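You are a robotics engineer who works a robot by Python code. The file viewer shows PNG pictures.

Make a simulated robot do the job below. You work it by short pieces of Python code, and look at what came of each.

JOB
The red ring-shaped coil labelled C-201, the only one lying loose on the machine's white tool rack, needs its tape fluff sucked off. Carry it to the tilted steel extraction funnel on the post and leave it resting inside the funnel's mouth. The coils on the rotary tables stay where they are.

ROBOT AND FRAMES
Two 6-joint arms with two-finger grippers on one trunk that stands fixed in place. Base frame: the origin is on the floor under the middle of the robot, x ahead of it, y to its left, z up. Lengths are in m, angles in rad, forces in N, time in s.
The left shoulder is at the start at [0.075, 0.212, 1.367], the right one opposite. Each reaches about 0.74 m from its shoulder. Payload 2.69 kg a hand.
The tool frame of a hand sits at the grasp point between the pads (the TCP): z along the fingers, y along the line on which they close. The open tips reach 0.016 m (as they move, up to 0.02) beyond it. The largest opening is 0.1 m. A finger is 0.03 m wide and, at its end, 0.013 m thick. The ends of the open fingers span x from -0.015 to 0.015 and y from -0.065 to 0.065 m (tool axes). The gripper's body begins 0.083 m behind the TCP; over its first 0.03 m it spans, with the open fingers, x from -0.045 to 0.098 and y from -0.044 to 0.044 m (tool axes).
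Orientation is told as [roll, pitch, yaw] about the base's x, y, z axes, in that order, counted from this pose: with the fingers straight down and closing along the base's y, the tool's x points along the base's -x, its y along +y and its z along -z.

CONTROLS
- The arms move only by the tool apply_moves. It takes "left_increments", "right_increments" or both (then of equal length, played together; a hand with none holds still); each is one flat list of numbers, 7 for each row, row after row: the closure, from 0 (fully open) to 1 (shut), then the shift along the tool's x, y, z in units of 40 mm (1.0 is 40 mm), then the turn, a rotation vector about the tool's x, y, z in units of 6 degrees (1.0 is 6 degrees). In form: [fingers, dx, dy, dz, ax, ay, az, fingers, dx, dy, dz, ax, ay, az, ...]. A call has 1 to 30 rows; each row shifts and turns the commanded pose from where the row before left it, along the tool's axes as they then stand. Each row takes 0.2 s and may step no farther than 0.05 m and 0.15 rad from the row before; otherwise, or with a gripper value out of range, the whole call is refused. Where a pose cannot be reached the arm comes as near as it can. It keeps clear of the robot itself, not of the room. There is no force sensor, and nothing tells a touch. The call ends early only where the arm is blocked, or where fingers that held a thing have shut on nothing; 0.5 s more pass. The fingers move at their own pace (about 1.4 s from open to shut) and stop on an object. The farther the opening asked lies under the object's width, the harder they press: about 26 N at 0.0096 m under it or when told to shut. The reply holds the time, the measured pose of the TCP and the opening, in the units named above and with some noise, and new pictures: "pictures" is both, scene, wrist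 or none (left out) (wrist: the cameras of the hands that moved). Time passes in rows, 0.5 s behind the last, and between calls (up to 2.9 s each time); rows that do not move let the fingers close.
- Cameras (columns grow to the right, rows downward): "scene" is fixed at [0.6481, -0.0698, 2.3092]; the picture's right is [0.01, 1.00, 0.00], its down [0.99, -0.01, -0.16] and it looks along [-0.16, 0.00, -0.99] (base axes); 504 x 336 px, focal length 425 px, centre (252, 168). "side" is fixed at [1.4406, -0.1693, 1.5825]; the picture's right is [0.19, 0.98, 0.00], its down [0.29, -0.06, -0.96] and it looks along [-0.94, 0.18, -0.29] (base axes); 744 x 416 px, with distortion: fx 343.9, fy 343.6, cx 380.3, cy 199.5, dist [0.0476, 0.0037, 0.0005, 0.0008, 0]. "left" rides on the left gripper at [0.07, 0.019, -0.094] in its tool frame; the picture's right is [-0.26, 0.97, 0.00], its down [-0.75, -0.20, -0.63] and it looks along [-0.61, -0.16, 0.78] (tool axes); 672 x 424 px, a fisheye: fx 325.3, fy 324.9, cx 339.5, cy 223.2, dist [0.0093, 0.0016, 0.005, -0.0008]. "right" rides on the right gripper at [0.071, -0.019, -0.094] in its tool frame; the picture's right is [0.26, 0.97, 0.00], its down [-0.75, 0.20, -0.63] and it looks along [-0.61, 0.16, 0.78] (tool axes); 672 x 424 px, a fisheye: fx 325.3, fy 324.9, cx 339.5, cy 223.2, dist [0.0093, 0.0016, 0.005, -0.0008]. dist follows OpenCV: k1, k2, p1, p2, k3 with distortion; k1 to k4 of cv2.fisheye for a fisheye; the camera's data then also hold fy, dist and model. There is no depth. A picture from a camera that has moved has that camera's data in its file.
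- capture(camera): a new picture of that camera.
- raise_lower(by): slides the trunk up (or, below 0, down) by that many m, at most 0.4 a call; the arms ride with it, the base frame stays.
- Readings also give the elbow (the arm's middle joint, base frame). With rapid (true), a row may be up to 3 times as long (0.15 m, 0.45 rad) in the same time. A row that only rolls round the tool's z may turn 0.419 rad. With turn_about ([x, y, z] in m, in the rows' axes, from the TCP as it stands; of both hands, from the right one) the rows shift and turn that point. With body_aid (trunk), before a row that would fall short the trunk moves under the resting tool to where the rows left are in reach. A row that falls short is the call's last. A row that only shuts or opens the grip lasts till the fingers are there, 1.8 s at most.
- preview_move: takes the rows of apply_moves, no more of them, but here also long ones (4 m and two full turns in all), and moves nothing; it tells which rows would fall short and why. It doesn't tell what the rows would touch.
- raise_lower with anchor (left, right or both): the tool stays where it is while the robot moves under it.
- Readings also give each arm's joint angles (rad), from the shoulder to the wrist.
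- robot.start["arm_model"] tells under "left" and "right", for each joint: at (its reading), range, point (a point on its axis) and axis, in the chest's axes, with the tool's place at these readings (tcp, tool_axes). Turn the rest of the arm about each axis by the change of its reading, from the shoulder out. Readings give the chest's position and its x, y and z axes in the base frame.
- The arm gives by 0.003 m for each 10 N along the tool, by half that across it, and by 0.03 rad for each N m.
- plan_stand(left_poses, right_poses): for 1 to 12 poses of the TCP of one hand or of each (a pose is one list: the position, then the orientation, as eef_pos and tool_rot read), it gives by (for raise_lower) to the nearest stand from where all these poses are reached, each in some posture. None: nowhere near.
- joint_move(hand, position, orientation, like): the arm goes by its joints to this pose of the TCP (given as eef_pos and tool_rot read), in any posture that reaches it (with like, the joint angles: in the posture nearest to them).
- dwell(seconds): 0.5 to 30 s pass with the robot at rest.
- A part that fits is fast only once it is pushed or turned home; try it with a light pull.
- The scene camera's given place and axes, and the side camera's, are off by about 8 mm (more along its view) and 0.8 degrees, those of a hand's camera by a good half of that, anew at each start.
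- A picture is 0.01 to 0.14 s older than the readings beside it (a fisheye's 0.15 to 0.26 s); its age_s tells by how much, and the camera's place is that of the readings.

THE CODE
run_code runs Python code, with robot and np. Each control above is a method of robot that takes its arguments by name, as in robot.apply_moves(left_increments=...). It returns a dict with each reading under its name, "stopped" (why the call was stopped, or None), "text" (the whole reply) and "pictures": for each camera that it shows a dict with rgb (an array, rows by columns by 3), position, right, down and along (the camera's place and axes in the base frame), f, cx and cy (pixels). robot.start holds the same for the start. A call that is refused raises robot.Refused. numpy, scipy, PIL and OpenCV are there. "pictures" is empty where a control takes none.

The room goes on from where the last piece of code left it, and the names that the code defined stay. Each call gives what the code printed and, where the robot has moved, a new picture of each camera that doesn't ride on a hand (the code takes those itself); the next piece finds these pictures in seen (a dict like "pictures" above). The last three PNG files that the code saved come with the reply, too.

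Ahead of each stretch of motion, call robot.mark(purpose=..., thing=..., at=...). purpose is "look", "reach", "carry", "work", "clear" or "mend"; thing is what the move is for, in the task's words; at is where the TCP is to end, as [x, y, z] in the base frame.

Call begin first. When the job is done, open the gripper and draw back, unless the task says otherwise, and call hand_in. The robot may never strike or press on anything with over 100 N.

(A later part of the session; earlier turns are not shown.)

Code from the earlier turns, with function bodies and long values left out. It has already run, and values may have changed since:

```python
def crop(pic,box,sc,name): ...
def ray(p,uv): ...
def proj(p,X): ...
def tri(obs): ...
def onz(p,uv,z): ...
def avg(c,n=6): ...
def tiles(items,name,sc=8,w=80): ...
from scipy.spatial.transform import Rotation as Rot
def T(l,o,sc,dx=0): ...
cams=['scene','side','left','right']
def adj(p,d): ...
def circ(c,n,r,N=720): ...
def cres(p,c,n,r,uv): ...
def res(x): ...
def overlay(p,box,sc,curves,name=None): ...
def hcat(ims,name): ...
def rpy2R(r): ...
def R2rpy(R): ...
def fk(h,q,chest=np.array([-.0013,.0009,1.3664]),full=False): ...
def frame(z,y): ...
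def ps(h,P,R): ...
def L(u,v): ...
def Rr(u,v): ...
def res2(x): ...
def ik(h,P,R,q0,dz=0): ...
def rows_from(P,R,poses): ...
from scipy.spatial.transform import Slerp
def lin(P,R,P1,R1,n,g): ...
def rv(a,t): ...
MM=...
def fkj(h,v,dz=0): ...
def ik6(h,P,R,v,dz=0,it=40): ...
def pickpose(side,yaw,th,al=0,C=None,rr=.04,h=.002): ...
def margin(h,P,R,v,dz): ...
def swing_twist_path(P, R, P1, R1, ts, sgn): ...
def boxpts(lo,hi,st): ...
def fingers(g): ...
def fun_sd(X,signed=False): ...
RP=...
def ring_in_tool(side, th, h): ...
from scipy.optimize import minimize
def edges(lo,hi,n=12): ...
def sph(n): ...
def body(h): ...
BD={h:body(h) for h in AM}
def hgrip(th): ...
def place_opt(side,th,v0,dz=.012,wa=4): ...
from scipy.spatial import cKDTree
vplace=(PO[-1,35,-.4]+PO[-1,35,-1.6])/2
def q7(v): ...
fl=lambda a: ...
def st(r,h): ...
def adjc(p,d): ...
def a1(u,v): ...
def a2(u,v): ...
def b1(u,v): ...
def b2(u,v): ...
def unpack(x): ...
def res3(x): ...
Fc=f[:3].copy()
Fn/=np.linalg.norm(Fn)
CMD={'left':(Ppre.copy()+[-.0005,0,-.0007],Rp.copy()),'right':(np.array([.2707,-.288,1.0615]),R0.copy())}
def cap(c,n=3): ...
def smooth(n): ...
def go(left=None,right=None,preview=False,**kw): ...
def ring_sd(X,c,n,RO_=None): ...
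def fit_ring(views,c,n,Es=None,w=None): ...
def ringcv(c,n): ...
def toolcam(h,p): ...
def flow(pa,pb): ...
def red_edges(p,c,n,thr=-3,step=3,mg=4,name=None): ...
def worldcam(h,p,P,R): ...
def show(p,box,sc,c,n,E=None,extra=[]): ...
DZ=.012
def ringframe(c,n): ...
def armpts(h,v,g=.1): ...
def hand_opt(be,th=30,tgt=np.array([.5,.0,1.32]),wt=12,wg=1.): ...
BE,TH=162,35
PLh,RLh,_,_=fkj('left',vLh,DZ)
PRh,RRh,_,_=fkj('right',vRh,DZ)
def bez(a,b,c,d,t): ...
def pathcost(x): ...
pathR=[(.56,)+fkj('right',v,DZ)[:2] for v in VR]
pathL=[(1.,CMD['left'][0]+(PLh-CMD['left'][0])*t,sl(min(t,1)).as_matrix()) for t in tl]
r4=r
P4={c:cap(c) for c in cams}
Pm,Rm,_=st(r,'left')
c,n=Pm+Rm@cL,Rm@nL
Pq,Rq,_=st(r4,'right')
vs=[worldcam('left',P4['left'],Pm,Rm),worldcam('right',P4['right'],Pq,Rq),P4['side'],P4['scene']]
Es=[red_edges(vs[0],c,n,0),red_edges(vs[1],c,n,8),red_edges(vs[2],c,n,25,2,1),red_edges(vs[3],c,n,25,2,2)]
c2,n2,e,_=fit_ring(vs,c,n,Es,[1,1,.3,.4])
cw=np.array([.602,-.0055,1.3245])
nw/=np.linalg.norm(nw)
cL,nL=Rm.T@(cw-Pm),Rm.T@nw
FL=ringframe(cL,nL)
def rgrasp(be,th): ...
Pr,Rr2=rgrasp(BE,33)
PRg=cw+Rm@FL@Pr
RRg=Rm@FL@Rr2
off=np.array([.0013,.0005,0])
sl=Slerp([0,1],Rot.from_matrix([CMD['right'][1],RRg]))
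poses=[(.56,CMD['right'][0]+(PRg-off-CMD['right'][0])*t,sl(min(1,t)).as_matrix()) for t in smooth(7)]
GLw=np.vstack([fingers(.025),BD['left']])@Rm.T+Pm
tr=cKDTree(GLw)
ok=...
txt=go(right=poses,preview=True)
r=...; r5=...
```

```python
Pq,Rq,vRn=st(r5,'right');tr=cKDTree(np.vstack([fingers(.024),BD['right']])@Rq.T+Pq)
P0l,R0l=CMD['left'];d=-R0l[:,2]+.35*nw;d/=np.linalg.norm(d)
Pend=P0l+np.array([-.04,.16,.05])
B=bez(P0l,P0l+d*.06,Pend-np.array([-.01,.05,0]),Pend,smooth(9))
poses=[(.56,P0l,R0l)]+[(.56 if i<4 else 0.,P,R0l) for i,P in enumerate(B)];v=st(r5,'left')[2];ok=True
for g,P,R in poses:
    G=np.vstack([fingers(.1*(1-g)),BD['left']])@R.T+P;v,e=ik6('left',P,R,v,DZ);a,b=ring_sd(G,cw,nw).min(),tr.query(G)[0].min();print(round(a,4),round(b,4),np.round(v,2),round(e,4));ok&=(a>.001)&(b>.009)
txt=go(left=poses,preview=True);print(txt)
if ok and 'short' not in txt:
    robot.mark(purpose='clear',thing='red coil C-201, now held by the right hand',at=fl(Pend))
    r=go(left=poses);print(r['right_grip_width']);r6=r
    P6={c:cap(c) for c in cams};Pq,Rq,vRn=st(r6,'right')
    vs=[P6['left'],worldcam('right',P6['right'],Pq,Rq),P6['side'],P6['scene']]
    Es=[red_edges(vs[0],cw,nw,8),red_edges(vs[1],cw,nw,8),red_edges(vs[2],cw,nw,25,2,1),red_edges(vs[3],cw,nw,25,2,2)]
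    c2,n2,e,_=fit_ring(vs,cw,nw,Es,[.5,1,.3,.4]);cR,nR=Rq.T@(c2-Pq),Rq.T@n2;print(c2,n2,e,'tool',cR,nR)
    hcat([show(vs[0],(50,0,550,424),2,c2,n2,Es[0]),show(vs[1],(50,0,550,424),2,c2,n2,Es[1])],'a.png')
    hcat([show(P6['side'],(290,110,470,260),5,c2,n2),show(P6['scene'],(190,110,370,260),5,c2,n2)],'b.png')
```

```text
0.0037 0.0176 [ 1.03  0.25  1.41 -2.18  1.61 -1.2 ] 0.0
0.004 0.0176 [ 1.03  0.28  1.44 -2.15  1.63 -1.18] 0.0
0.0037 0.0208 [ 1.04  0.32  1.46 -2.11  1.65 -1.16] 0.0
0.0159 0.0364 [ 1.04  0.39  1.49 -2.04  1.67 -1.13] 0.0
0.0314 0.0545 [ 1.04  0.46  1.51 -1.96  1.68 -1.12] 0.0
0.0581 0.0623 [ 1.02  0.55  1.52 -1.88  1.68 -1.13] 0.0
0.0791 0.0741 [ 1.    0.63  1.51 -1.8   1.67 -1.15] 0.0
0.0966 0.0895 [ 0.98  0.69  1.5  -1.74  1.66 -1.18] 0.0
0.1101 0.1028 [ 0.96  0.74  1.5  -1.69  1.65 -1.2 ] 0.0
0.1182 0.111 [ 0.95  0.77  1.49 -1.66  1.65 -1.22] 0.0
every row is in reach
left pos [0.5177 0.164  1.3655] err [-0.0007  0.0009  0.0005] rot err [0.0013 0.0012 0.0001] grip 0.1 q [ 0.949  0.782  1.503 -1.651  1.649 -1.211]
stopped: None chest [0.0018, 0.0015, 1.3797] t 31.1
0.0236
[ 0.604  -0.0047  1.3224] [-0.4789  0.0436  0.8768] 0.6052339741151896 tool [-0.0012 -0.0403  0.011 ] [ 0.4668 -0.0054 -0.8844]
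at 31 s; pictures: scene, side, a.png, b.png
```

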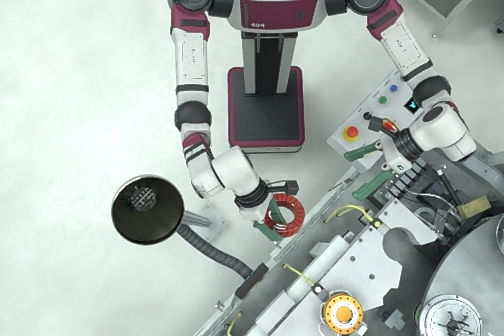

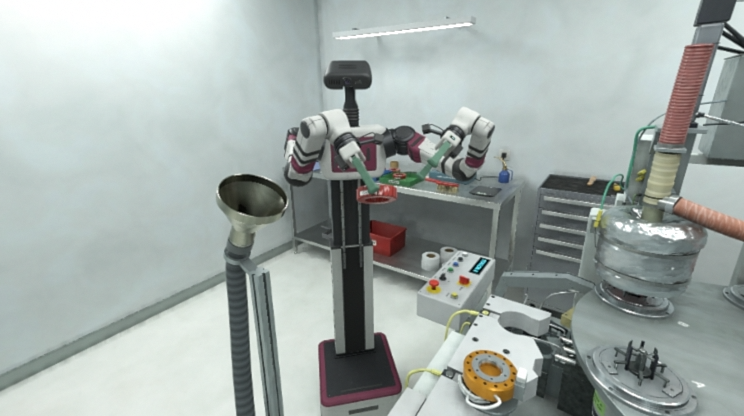

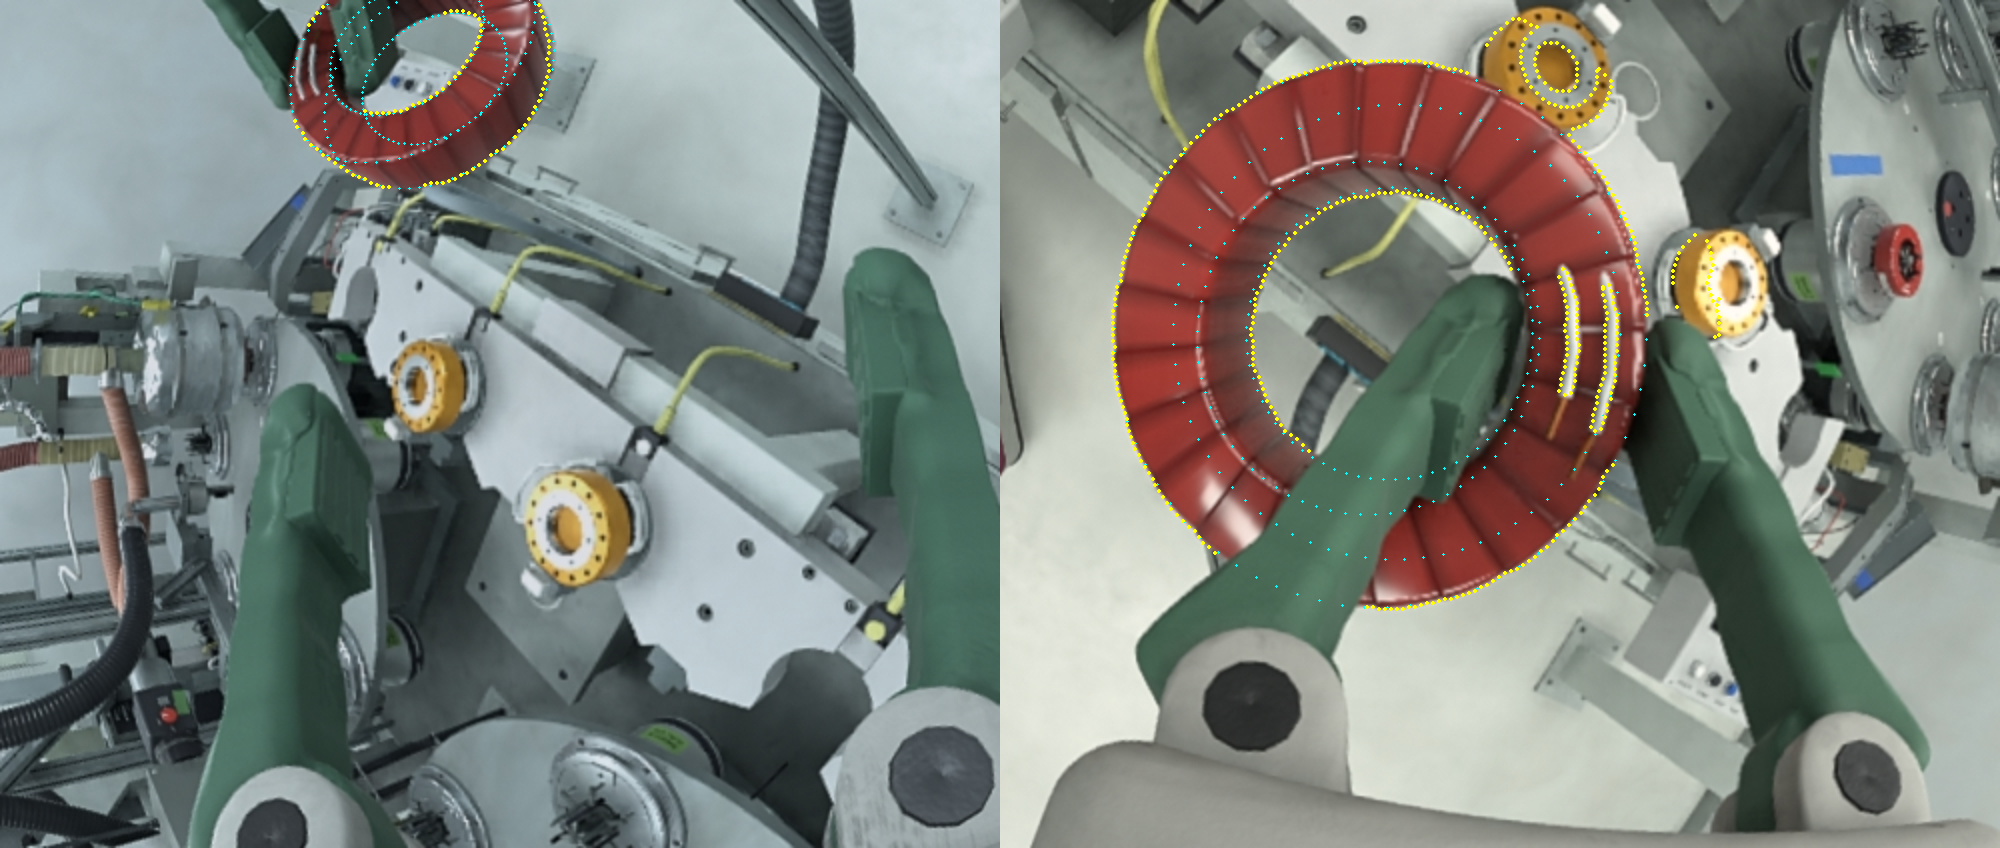

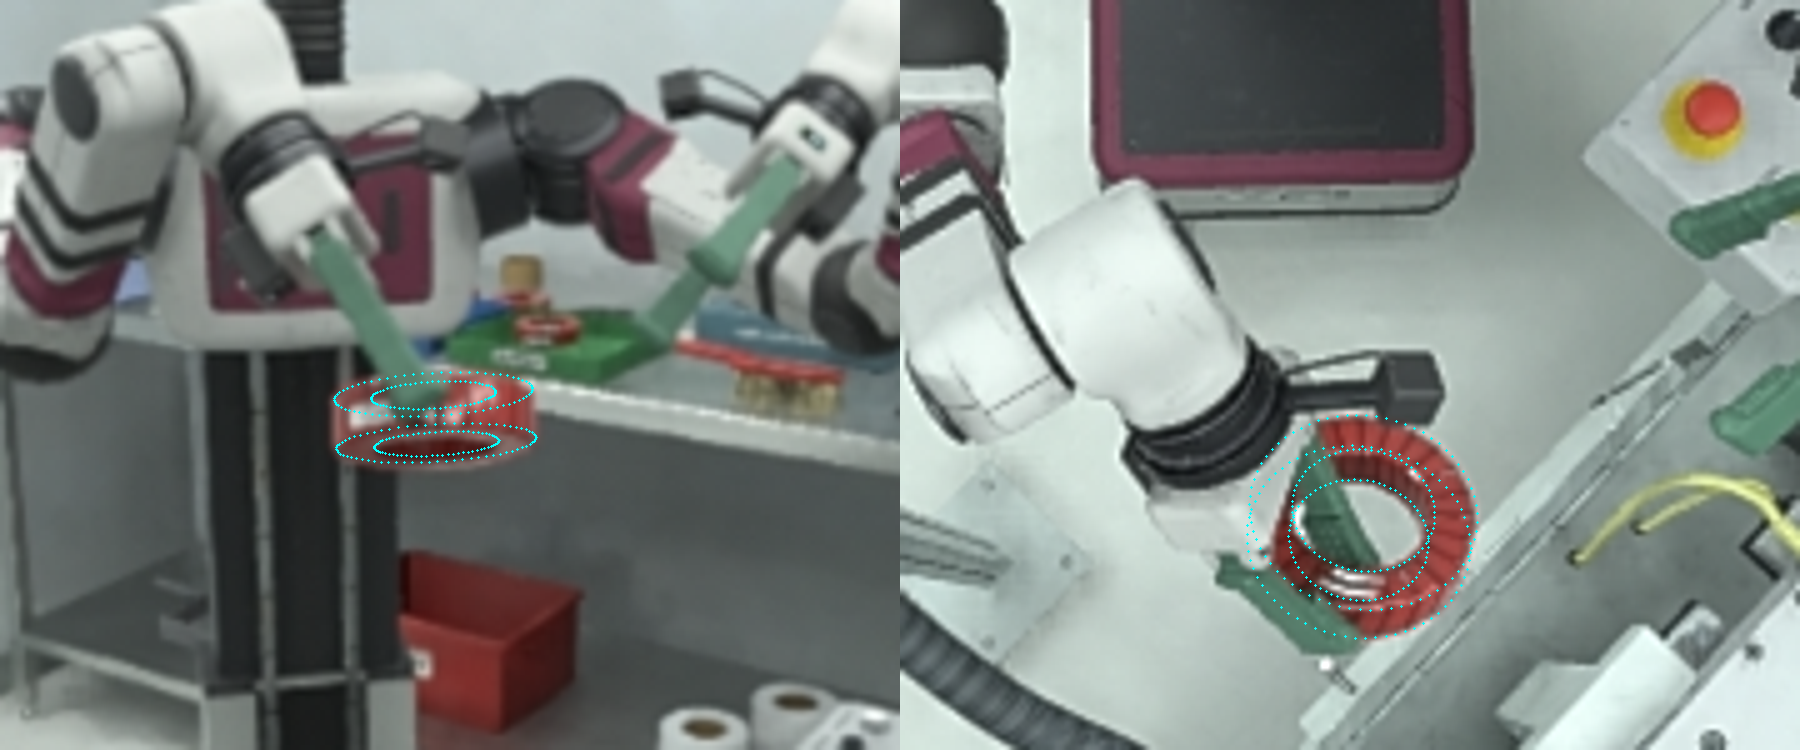

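```python
def ringtool(c,n): return RP@frame(n,[0,1,0]).T+c
def place2(v0,target,wa=4,mr=.001,mg=.006,el=.6,jm=.09):
    ring=ringtool(cR,nR);G=np.vstack([fingers(.042),BD['right']]);rg=MM['right']['rg'].copy();rg[:,0]+=jm;rg[:,1]-=jm;rg[2,0]=el
    rg[:,0]=np.maximum(rg[:,0],v0-.5);rg[:,1]=np.minimum(rg[:,1],v0+.5)
    def cons(v):
        P,R,_,_=fkj('right',v/10,DZ);a=fun_sd(ring@R.T+P,True).reshape(10,8,6).min((0,2));b=fun_sd(G@R.T+P,True)
        return np.r_[a-mr,[k.min()-mg for k in np.array_split(b,12)]]*100
    def ob(v):
        P,R,_,_=fkj('right',v/10,DZ);return 100*np.sqrt(((P+R@cR-target)**2).sum()+1e-6)+wa*(1-(R@nR)@Fn)+.002*((v-v0*10)**2).sum()
    so=minimize(ob,v0*10,constraints=dict(type='ineq',fun=cons),bounds=rg*10,method='SLSQP',options=dict(maxiter=150,eps=1e-4));v=so.x/10
    P,R,_,_=fkj('right',v,DZ);cc=P+R@cR;cn=cons(so.x)
    print(np.round(v,2),'P',P,'z',np.round(R[:,2],2),'x',np.round(R[:,0],2),'depth %.3f'%((Fc-cc)@Fn),cc,np.round(R@nR,2),'ang %.0f'%np.degrees(np.arccos(R@nR@Fn)),np.round(cn[:8],2),round(cn[8:].min(),2));return v
vpl=place2(vplace,Fc-Fn*.06);vpl2=place2(vplace,Fc-Fn*.06,el=.7,jm=.1)
vab=place2(vpl,Fc+Fn*.03,wa=4,el=.7,jm=.1)
```

```text
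[ 1.33  0.75  0.75 -2.63  1.92 -1.51] P [ 0.6092 -0.3339  1.3153] z [ 0.27 -0.   -0.96] x [0.22 0.97 0.06] depth 0.049 [ 0.5741 -0.326   1.2942] [-0.14  0.46  0.88] ang 28 [ 0.12  0.8   1.12  0.41  0.    0.    0.08 -0.  ] -0.0
[ 1.35  0.75  0.7  -2.62  1.91 -1.55] P [ 0.6097 -0.333   1.3148] z [ 0.25  0.02 -0.97] x [0.19 0.98 0.07] depth 0.049 [ 0.5741 -0.3259  1.2942] [-0.14  0.44  0.89] ang 28 [ 0.12  0.8   1.14  0.42  0.    0.    0.08 -0.  ] 0.0
[ 1.5   0.74  0.7  -2.72  1.91 -1.01] P [ 0.6231 -0.323   1.3865] z [ 0.37 -0.06 -0.93] x [0.63 0.75 0.21] depth -0.030 [ 0.5991 -0.2978  1.3634] [-0.04  0.4   0.91] ang 22 [3.   3.18 3.97 4.   3.21 3.   3.11 3.12] 3.05
at 31 s; pictures: none, as the robot has not moved
```

```python
Ppl,Rpl,_,_=fkj('right',vpl2,DZ)
Rab=rv(np.array([0,-1.,0]),np.radians(8))@Rpl;Pab=Fc+Fn*.035-Rab@cR
vab,e=ik6('right',Pab,Rab,vpl2,DZ);print(vab,e,Pab)
P0r,R0r=CMD['right'];N=14;ts=smooth(N);sl=Slerp([0,1],Rot.from_matrix([R0r,Rab]))
B=bez(P0r,P0r+[0,-.09,.025],Pab+[.005,.09,.015],Pab,ts);poses=[(1.,P,sl(min(t,1)).as_matrix()) for P,t in zip(B,ts)]
v=vRn;ok=True;ring=ringtool(cR,nR)
for g,P,R in poses:
    v,e=ik6('right',P,R,v,DZ);a,b=armpts('right',v,.024);k=[fun_sd(ring@R.T+P).min(),fun_sd(a).min(),fun_sd(b).min()];print(np.round(v,2),round(e,4),np.round(k,3));ok&=(min(k)>.02)&(e<1e-3)
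txt=go(right=poses+lin(Pab,Rab,Ppl,Rpl,4,1.),preview=True);print(txt)
if ok and 'short' not in txt:
    robot.mark(purpose='carry',thing='red coil C-201, to the extraction funnel',at=fl(Ppl))
    r=go(right=poses);r7=r
    P7={c:cap(c,4) for c in cams};Pq,Rq,vRn=st(r7,'right');c,n=Pq+Rq@cR,Rq@nR
    fcv=[circ(Fc-Fn*d,Fn,r_,90) for d,r_ in [(0,.0809),(.0219,.0795),(.1054,.030)]]
    show(worldcam('right',P7['right'],Pq,Rq),(0,0,672,424),2,c,n,None,fcv).save('a.png')
    hcat([show(P7['side'],(190,110,340,260),6,c,n,None,fcv),show(P7['scene'],(80,140,230,290),6,c,n,None,fcv)],'b.png')
```

```text
[ 1.5553  0.7211  0.5797 -2.6782  1.8446 -1.5381] 4.554455405036924e-05 [ 0.6332 -0.3032  1.3932]
[ 1.31  0.27  1.13 -2.52  1.66 -0.93] 0.0 [0.164 0.15  0.14 ]
[ 1.32  0.3   1.12 -2.51  1.69 -0.95] 0.0 [0.15  0.142 0.136]
[ 1.34  0.34  1.1  -2.5   1.72 -0.97] 0.0 [0.131 0.132 0.133]
[ 1.36  0.38  1.07 -2.49  1.75 -1.  ] 0.0 [0.111 0.123 0.131]
[ 1.38  0.43  1.03 -2.48  1.78 -1.05] 0.0 [0.088 0.116 0.13 ]
[ 1.4   0.48  0.99 -2.48  1.82 -1.1 ] 0.0 [0.067 0.108 0.131]
[ 1.43  0.53  0.93 -2.49  1.84 -1.16] 0.0 [0.049 0.09  0.134]
[ 1.46  0.57  0.87 -2.51  1.86 -1.23] 0.0 [0.035 0.078 0.138]
[ 1.48  0.61  0.81 -2.54  1.87 -1.3 ] 0.0 [0.025 0.072 0.143]
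[ 1.51  0.64  0.75 -2.57  1.87 -1.36] 0.0 [0.018 0.072 0.148]
[ 1.52  0.67  0.69 -2.61  1.87 -1.42] 0.0 [0.017 0.073 0.152]
[ 1.54  0.69  0.64 -2.64  1.86 -1.47] 0.0 [0.02  0.076 0.155]
[ 1.55  0.71  0.6  -2.66  1.85 -1.51] 0.0 [0.027 0.07  0.157]
[ 1.56  0.72  0.58 -2.68  1.84 -1.54] 0.0 [0.033 0.064 0.158]
every row is in reach
at 31 s; pictures: scene, side
```

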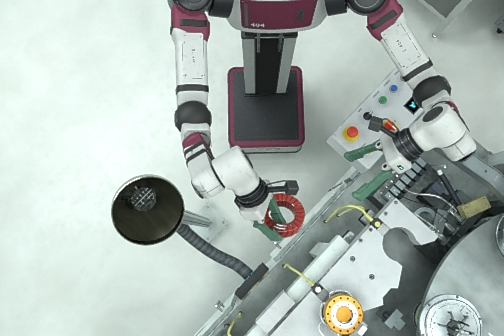

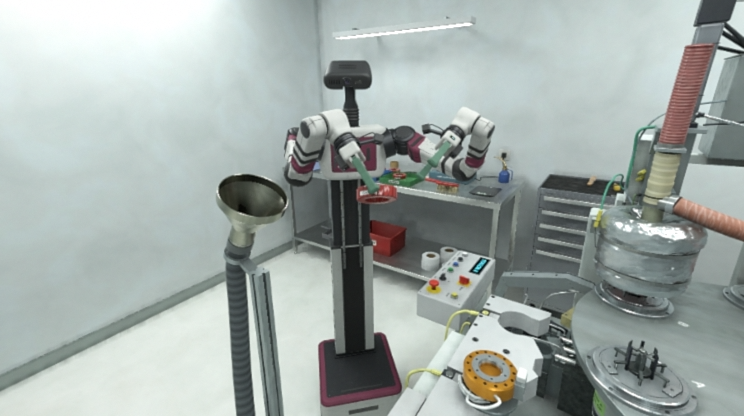

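```python
B=bez(P0r,P0r+[0,-.09,.03],Pab+[.008,.08,.03],Pab,ts);poses=[(1.,P,sl(min(t,1)).as_matrix()) for P,t in zip(B,ts)]
v=vRn;ok=True
for g,P,R in poses:
    v,e=ik6('right',P,R,v,DZ);a,b=armpts('right',v,.024);k=[fun_sd(ring@R.T+P).min(),fun_sd(a).min(),fun_sd(b).min()];print(np.round(v,2),round(e,4),np.round(k,3));ok&=(min(k)>.02)&(e<1e-3)
txt=go(right=poses+lin(Pab,Rab,Ppl,Rpl,4,1.),preview=True);print(txt)
if ok and 'short' not in txt:
    robot.mark(purpose='carry',thing='red coil C-201, to the extraction funnel',at=fl(Ppl))
    r=go(right=poses);r7=r
    P7={c:cap(c,4) for c in cams};Pq,Rq,vRn=st(r7,'right');c,n=Pq+Rq@cR,Rq@nR
    fcv=[circ(Fc-Fn*d,Fn,r_,90) for d,r_ in [(0,.0809),(.0219,.0795),(.1054,.030)]]
    show(worldcam('right',P7['right'],Pq,Rq),(0,0,672,424),2,c,n,None,fcv).save('a.png')
    hcat([show(P7['side'],(190,110,340,260),6,c,n,None,fcv),show(P7['scene'],(80,140,230,290),6,c,n,None,fcv)],'b.png')
```

```text
[ 1.31  0.27  1.12 -2.52  1.66 -0.93] 0.0 [0.164 0.15  0.14 ]
[ 1.33  0.3   1.11 -2.51  1.69 -0.95] 0.0 [0.15  0.142 0.137]
[ 1.34  0.34  1.09 -2.5   1.72 -0.97] 0.0 [0.131 0.133 0.134]
[ 1.37  0.39  1.06 -2.48  1.75 -1.01] 0.0 [0.11  0.125 0.132]
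[ 1.39  0.44  1.02 -2.48  1.79 -1.05] 0.0 [0.089 0.119 0.132]
[ 1.42  0.49  0.96 -2.48  1.82 -1.11] 0.0 [0.068 0.11  0.134]
[ 1.45  0.54  0.9  -2.49  1.84 -1.17] 0.0 [0.051 0.093 0.139]
[ 1.48  0.58  0.83 -2.51  1.85 -1.25] 0.0 [0.039 0.083 0.144]
[ 1.51  0.62  0.76 -2.55  1.86 -1.32] 0.0 [0.03  0.08  0.149]
[ 1.53  0.65  0.7  -2.58  1.86 -1.38] 0.0 [0.024 0.078 0.154]
[ 1.55  0.68  0.65 -2.61  1.86 -1.44] 0.0 [0.022 0.079 0.158]
[ 1.56  0.7   0.61 -2.64  1.85 -1.49] 0.0 [0.024 0.079 0.159]
[ 1.56  0.71  0.59 -2.66  1.85 -1.52] 0.0 [0.029 0.071 0.159]
[ 1.56  0.72  0.58 -2.68  1.84 -1.54] 0.0 [0.033 0.064 0.158]
every row is in reach
right pos [ 0.6321 -0.3036  1.3928] err [-0.0011 -0.0004 -0.0004] rot err [-0.0007 -0.005   0.0047] grip 0.0236 q [ 1.531  0.724  0.639 -2.663  1.871 -1.52 ]
stopped: None chest [0.0013, -0.0012, 1.3786] t 34.8
at 35 s; pictures: scene, side, a.png, b.png
```

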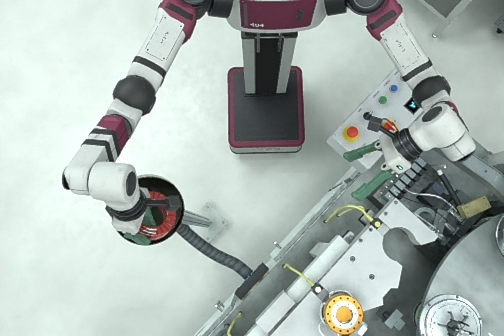

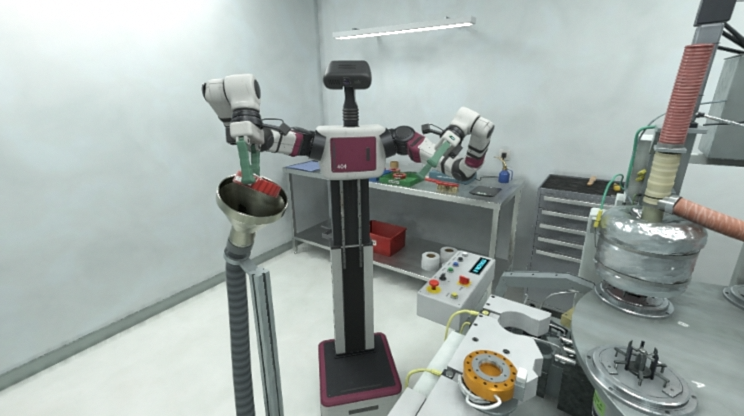

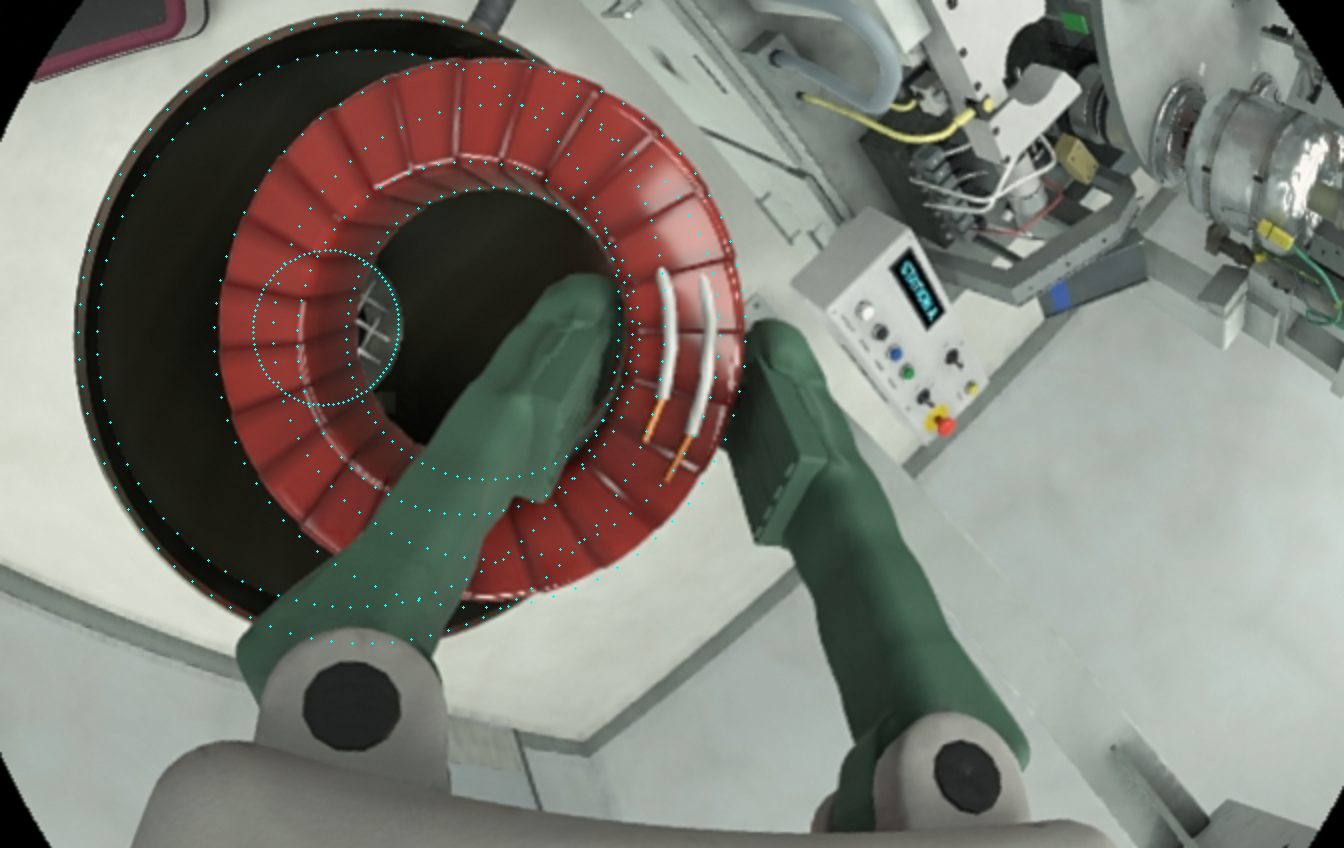

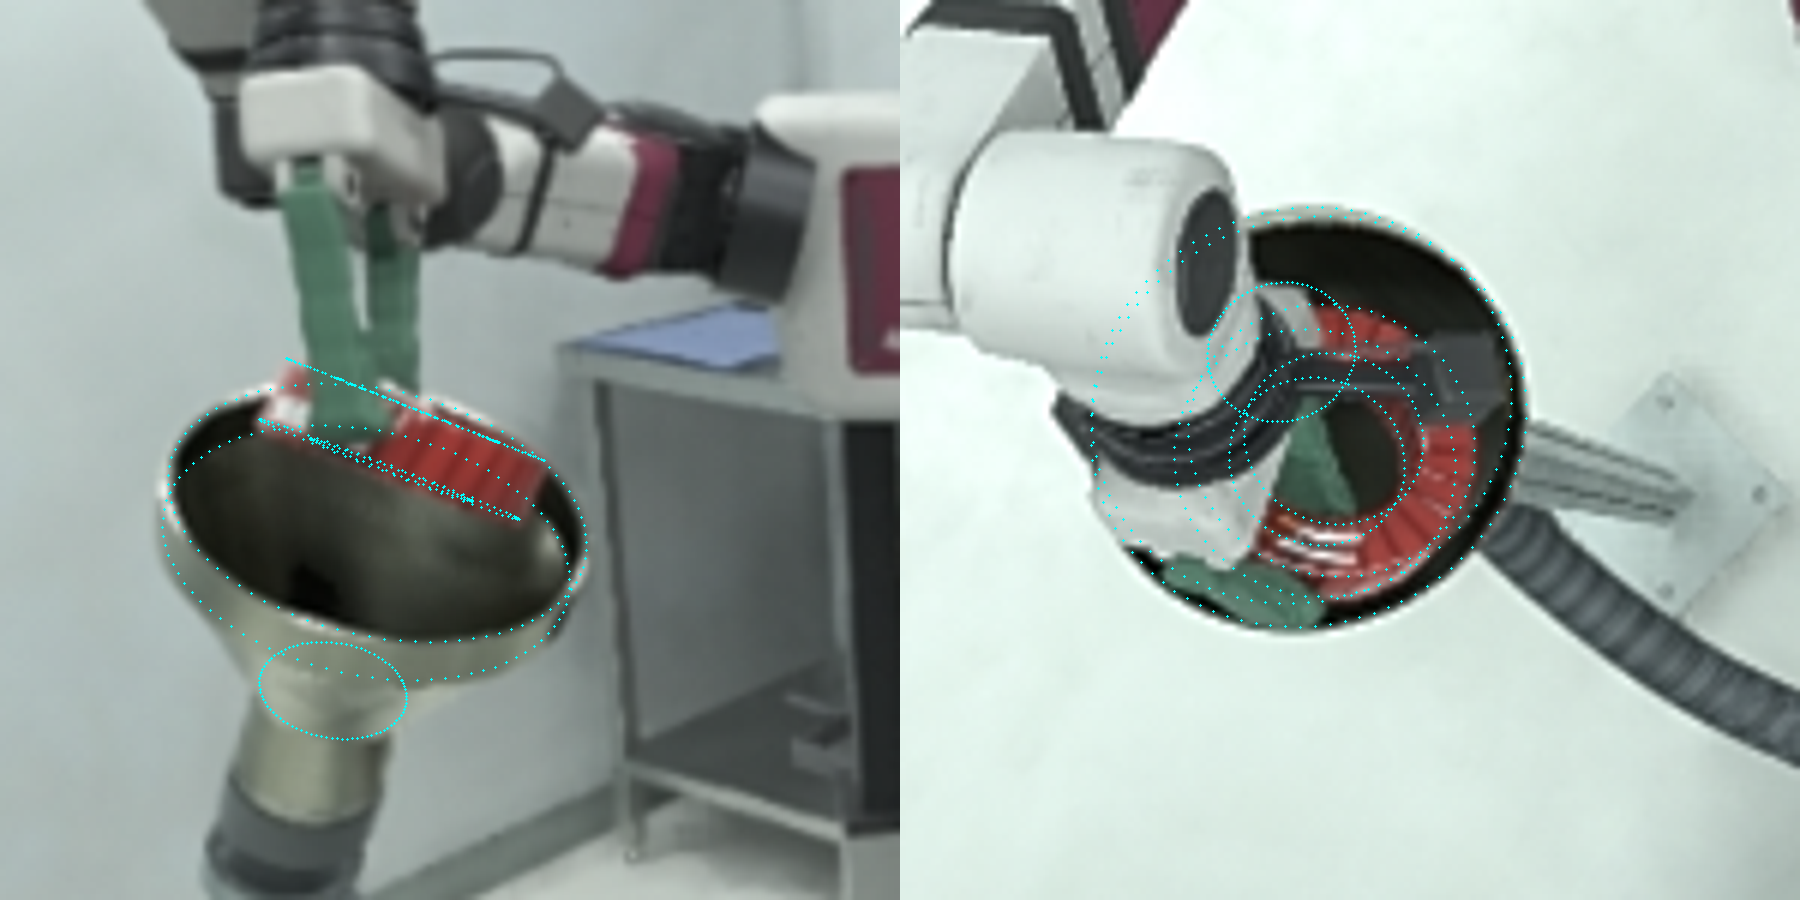

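```python
Pin=Ppl+Fn*.002+[.0005,0,0];N=9;t_=np.linspace(0,1,N+1)[1:];ts=.15*t_+.85*(1-(1-t_)**2*(1+1.2*t_))
sl=Slerp([0,1],Rot.from_matrix([Rab,Rpl]));poses=[(1.,Pab+(Pin-Pab)*t,sl(min(t,1)).as_matrix()) for t in ts];ok=True
for g,P,R in poses:
    k=[fun_sd(ring@R.T+P,True).min(),fun_sd(np.vstack([fingers(.024),BD['right']])@R.T+P).min()];print(np.round(k,4));ok&=(k[0]>0)&(k[1]>.005)
txt=go(right=poses,preview=True);print(txt)
if ok and 'short' not in txt:
    robot.mark(purpose='carry',thing='red coil C-201, into the extraction funnel',at=fl(Pin))
    r=go(right=poses);r8=r
    P8={c:cap(c,4) for c in cams};Pq,Rq,vRn=st(r8,'right');c,n=Pq+Rq@cR,Rq@nR
    show(worldcam('right',P8['right'],Pq,Rq),(0,0,672,424),2,c,n,None,fcv).save('a.png')
    hcat([overlay(P8['side'],(190,110,340,260),6,[]),overlay(P8['scene'],(80,140,230,290),6,[])],'b.png')
```

```text
[0.0298 0.0537]
[0.0271 0.0441]
[0.0254 0.0344]
[0.0219 0.0257]
[0.0163 0.0204]
[0.0111 0.0193]
[0.0068 0.0184]
[0.0037 0.0135]
[0.0022 0.0109]
every row is in reach
right pos [ 0.6122 -0.3309  1.3215] err [0.0013 0.0014 0.005 ] rot err [-0.0023 -0.0014  0.0026] grip 0.0232 q [ 1.351  0.752  0.719 -2.616  1.927 -1.545]
stopped: None chest [0.0017, -0.0008, 1.3788] t 36.8
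at 37 s; pictures: scene, side, a.png, b.png
```

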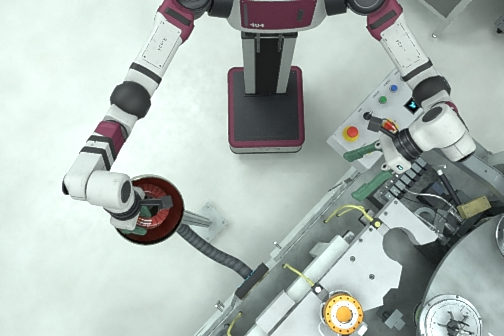

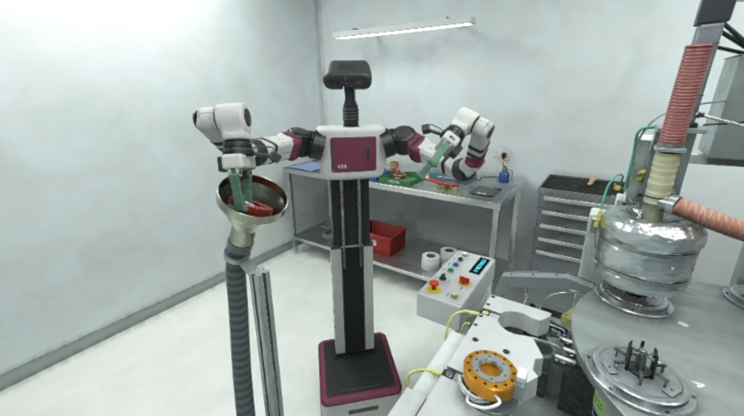

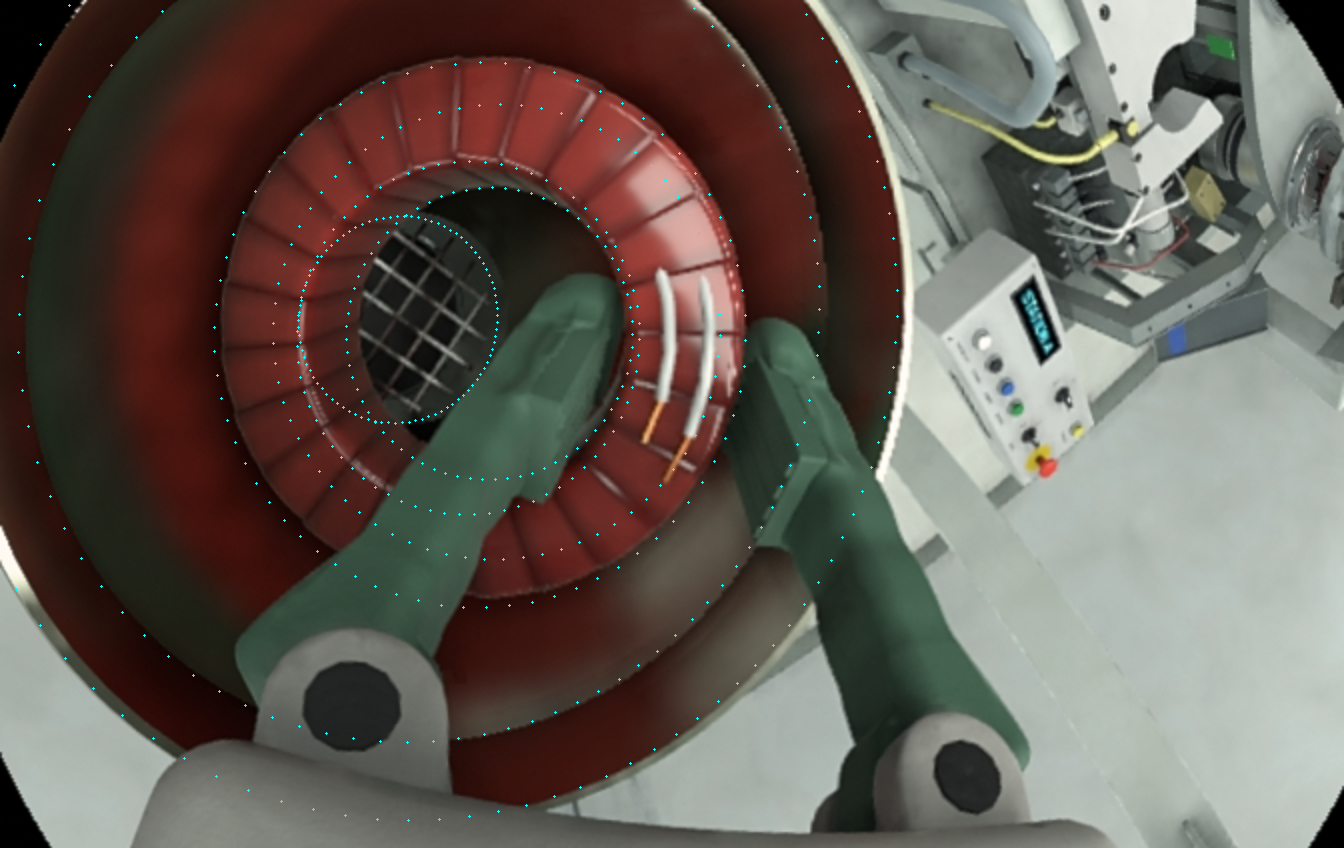

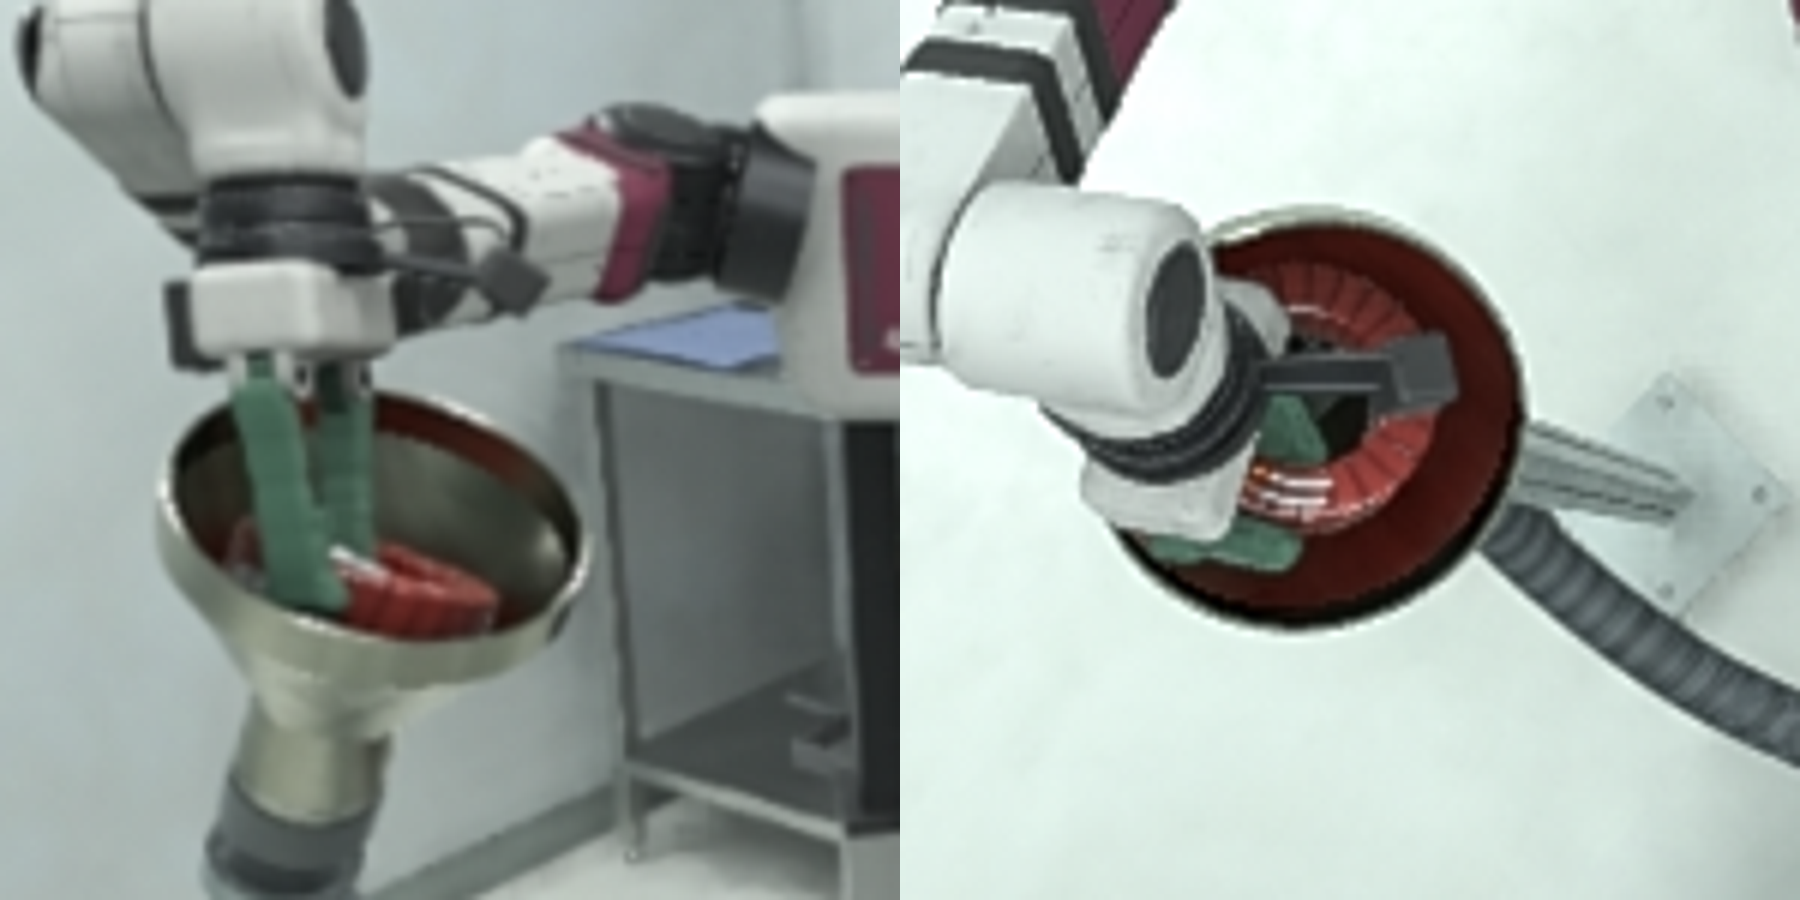

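```python
Prel=Pin+np.array([.001,.001,.0035])
robot.mark(purpose='clear',thing='red coil C-201, resting in the funnel',at=fl(Prel))
r=go(right=[(1.,Prel,Rpl),(.59,Prel,Rpl)]);r9=r
P9={c:cap(c,4) for c in cams};Pq,Rq,vRn=st(r9,'right')
show(worldcam('right',P9['right'],Pq,Rq),(0,0,672,424),2,c,n,None,fcv).save('a.png')
hcat([overlay(P9['side'],(190,110,340,260),6,[]),overlay(P9['scene'],(80,140,230,290),6,[])],'b.png')
```

```text
right pos [ 0.6115 -0.331   1.3186] err [-0.0004  0.0003 -0.0014] rot err [0.0004 0.0022 0.0029] grip 0.0414 q [ 1.358  0.747  0.698 -2.623  1.916 -1.55 ]
stopped: None chest [-0.0008, 0.0003, 1.3791] t 38.9
at 39 s; pictures: scene, side, a.png, b.png
```

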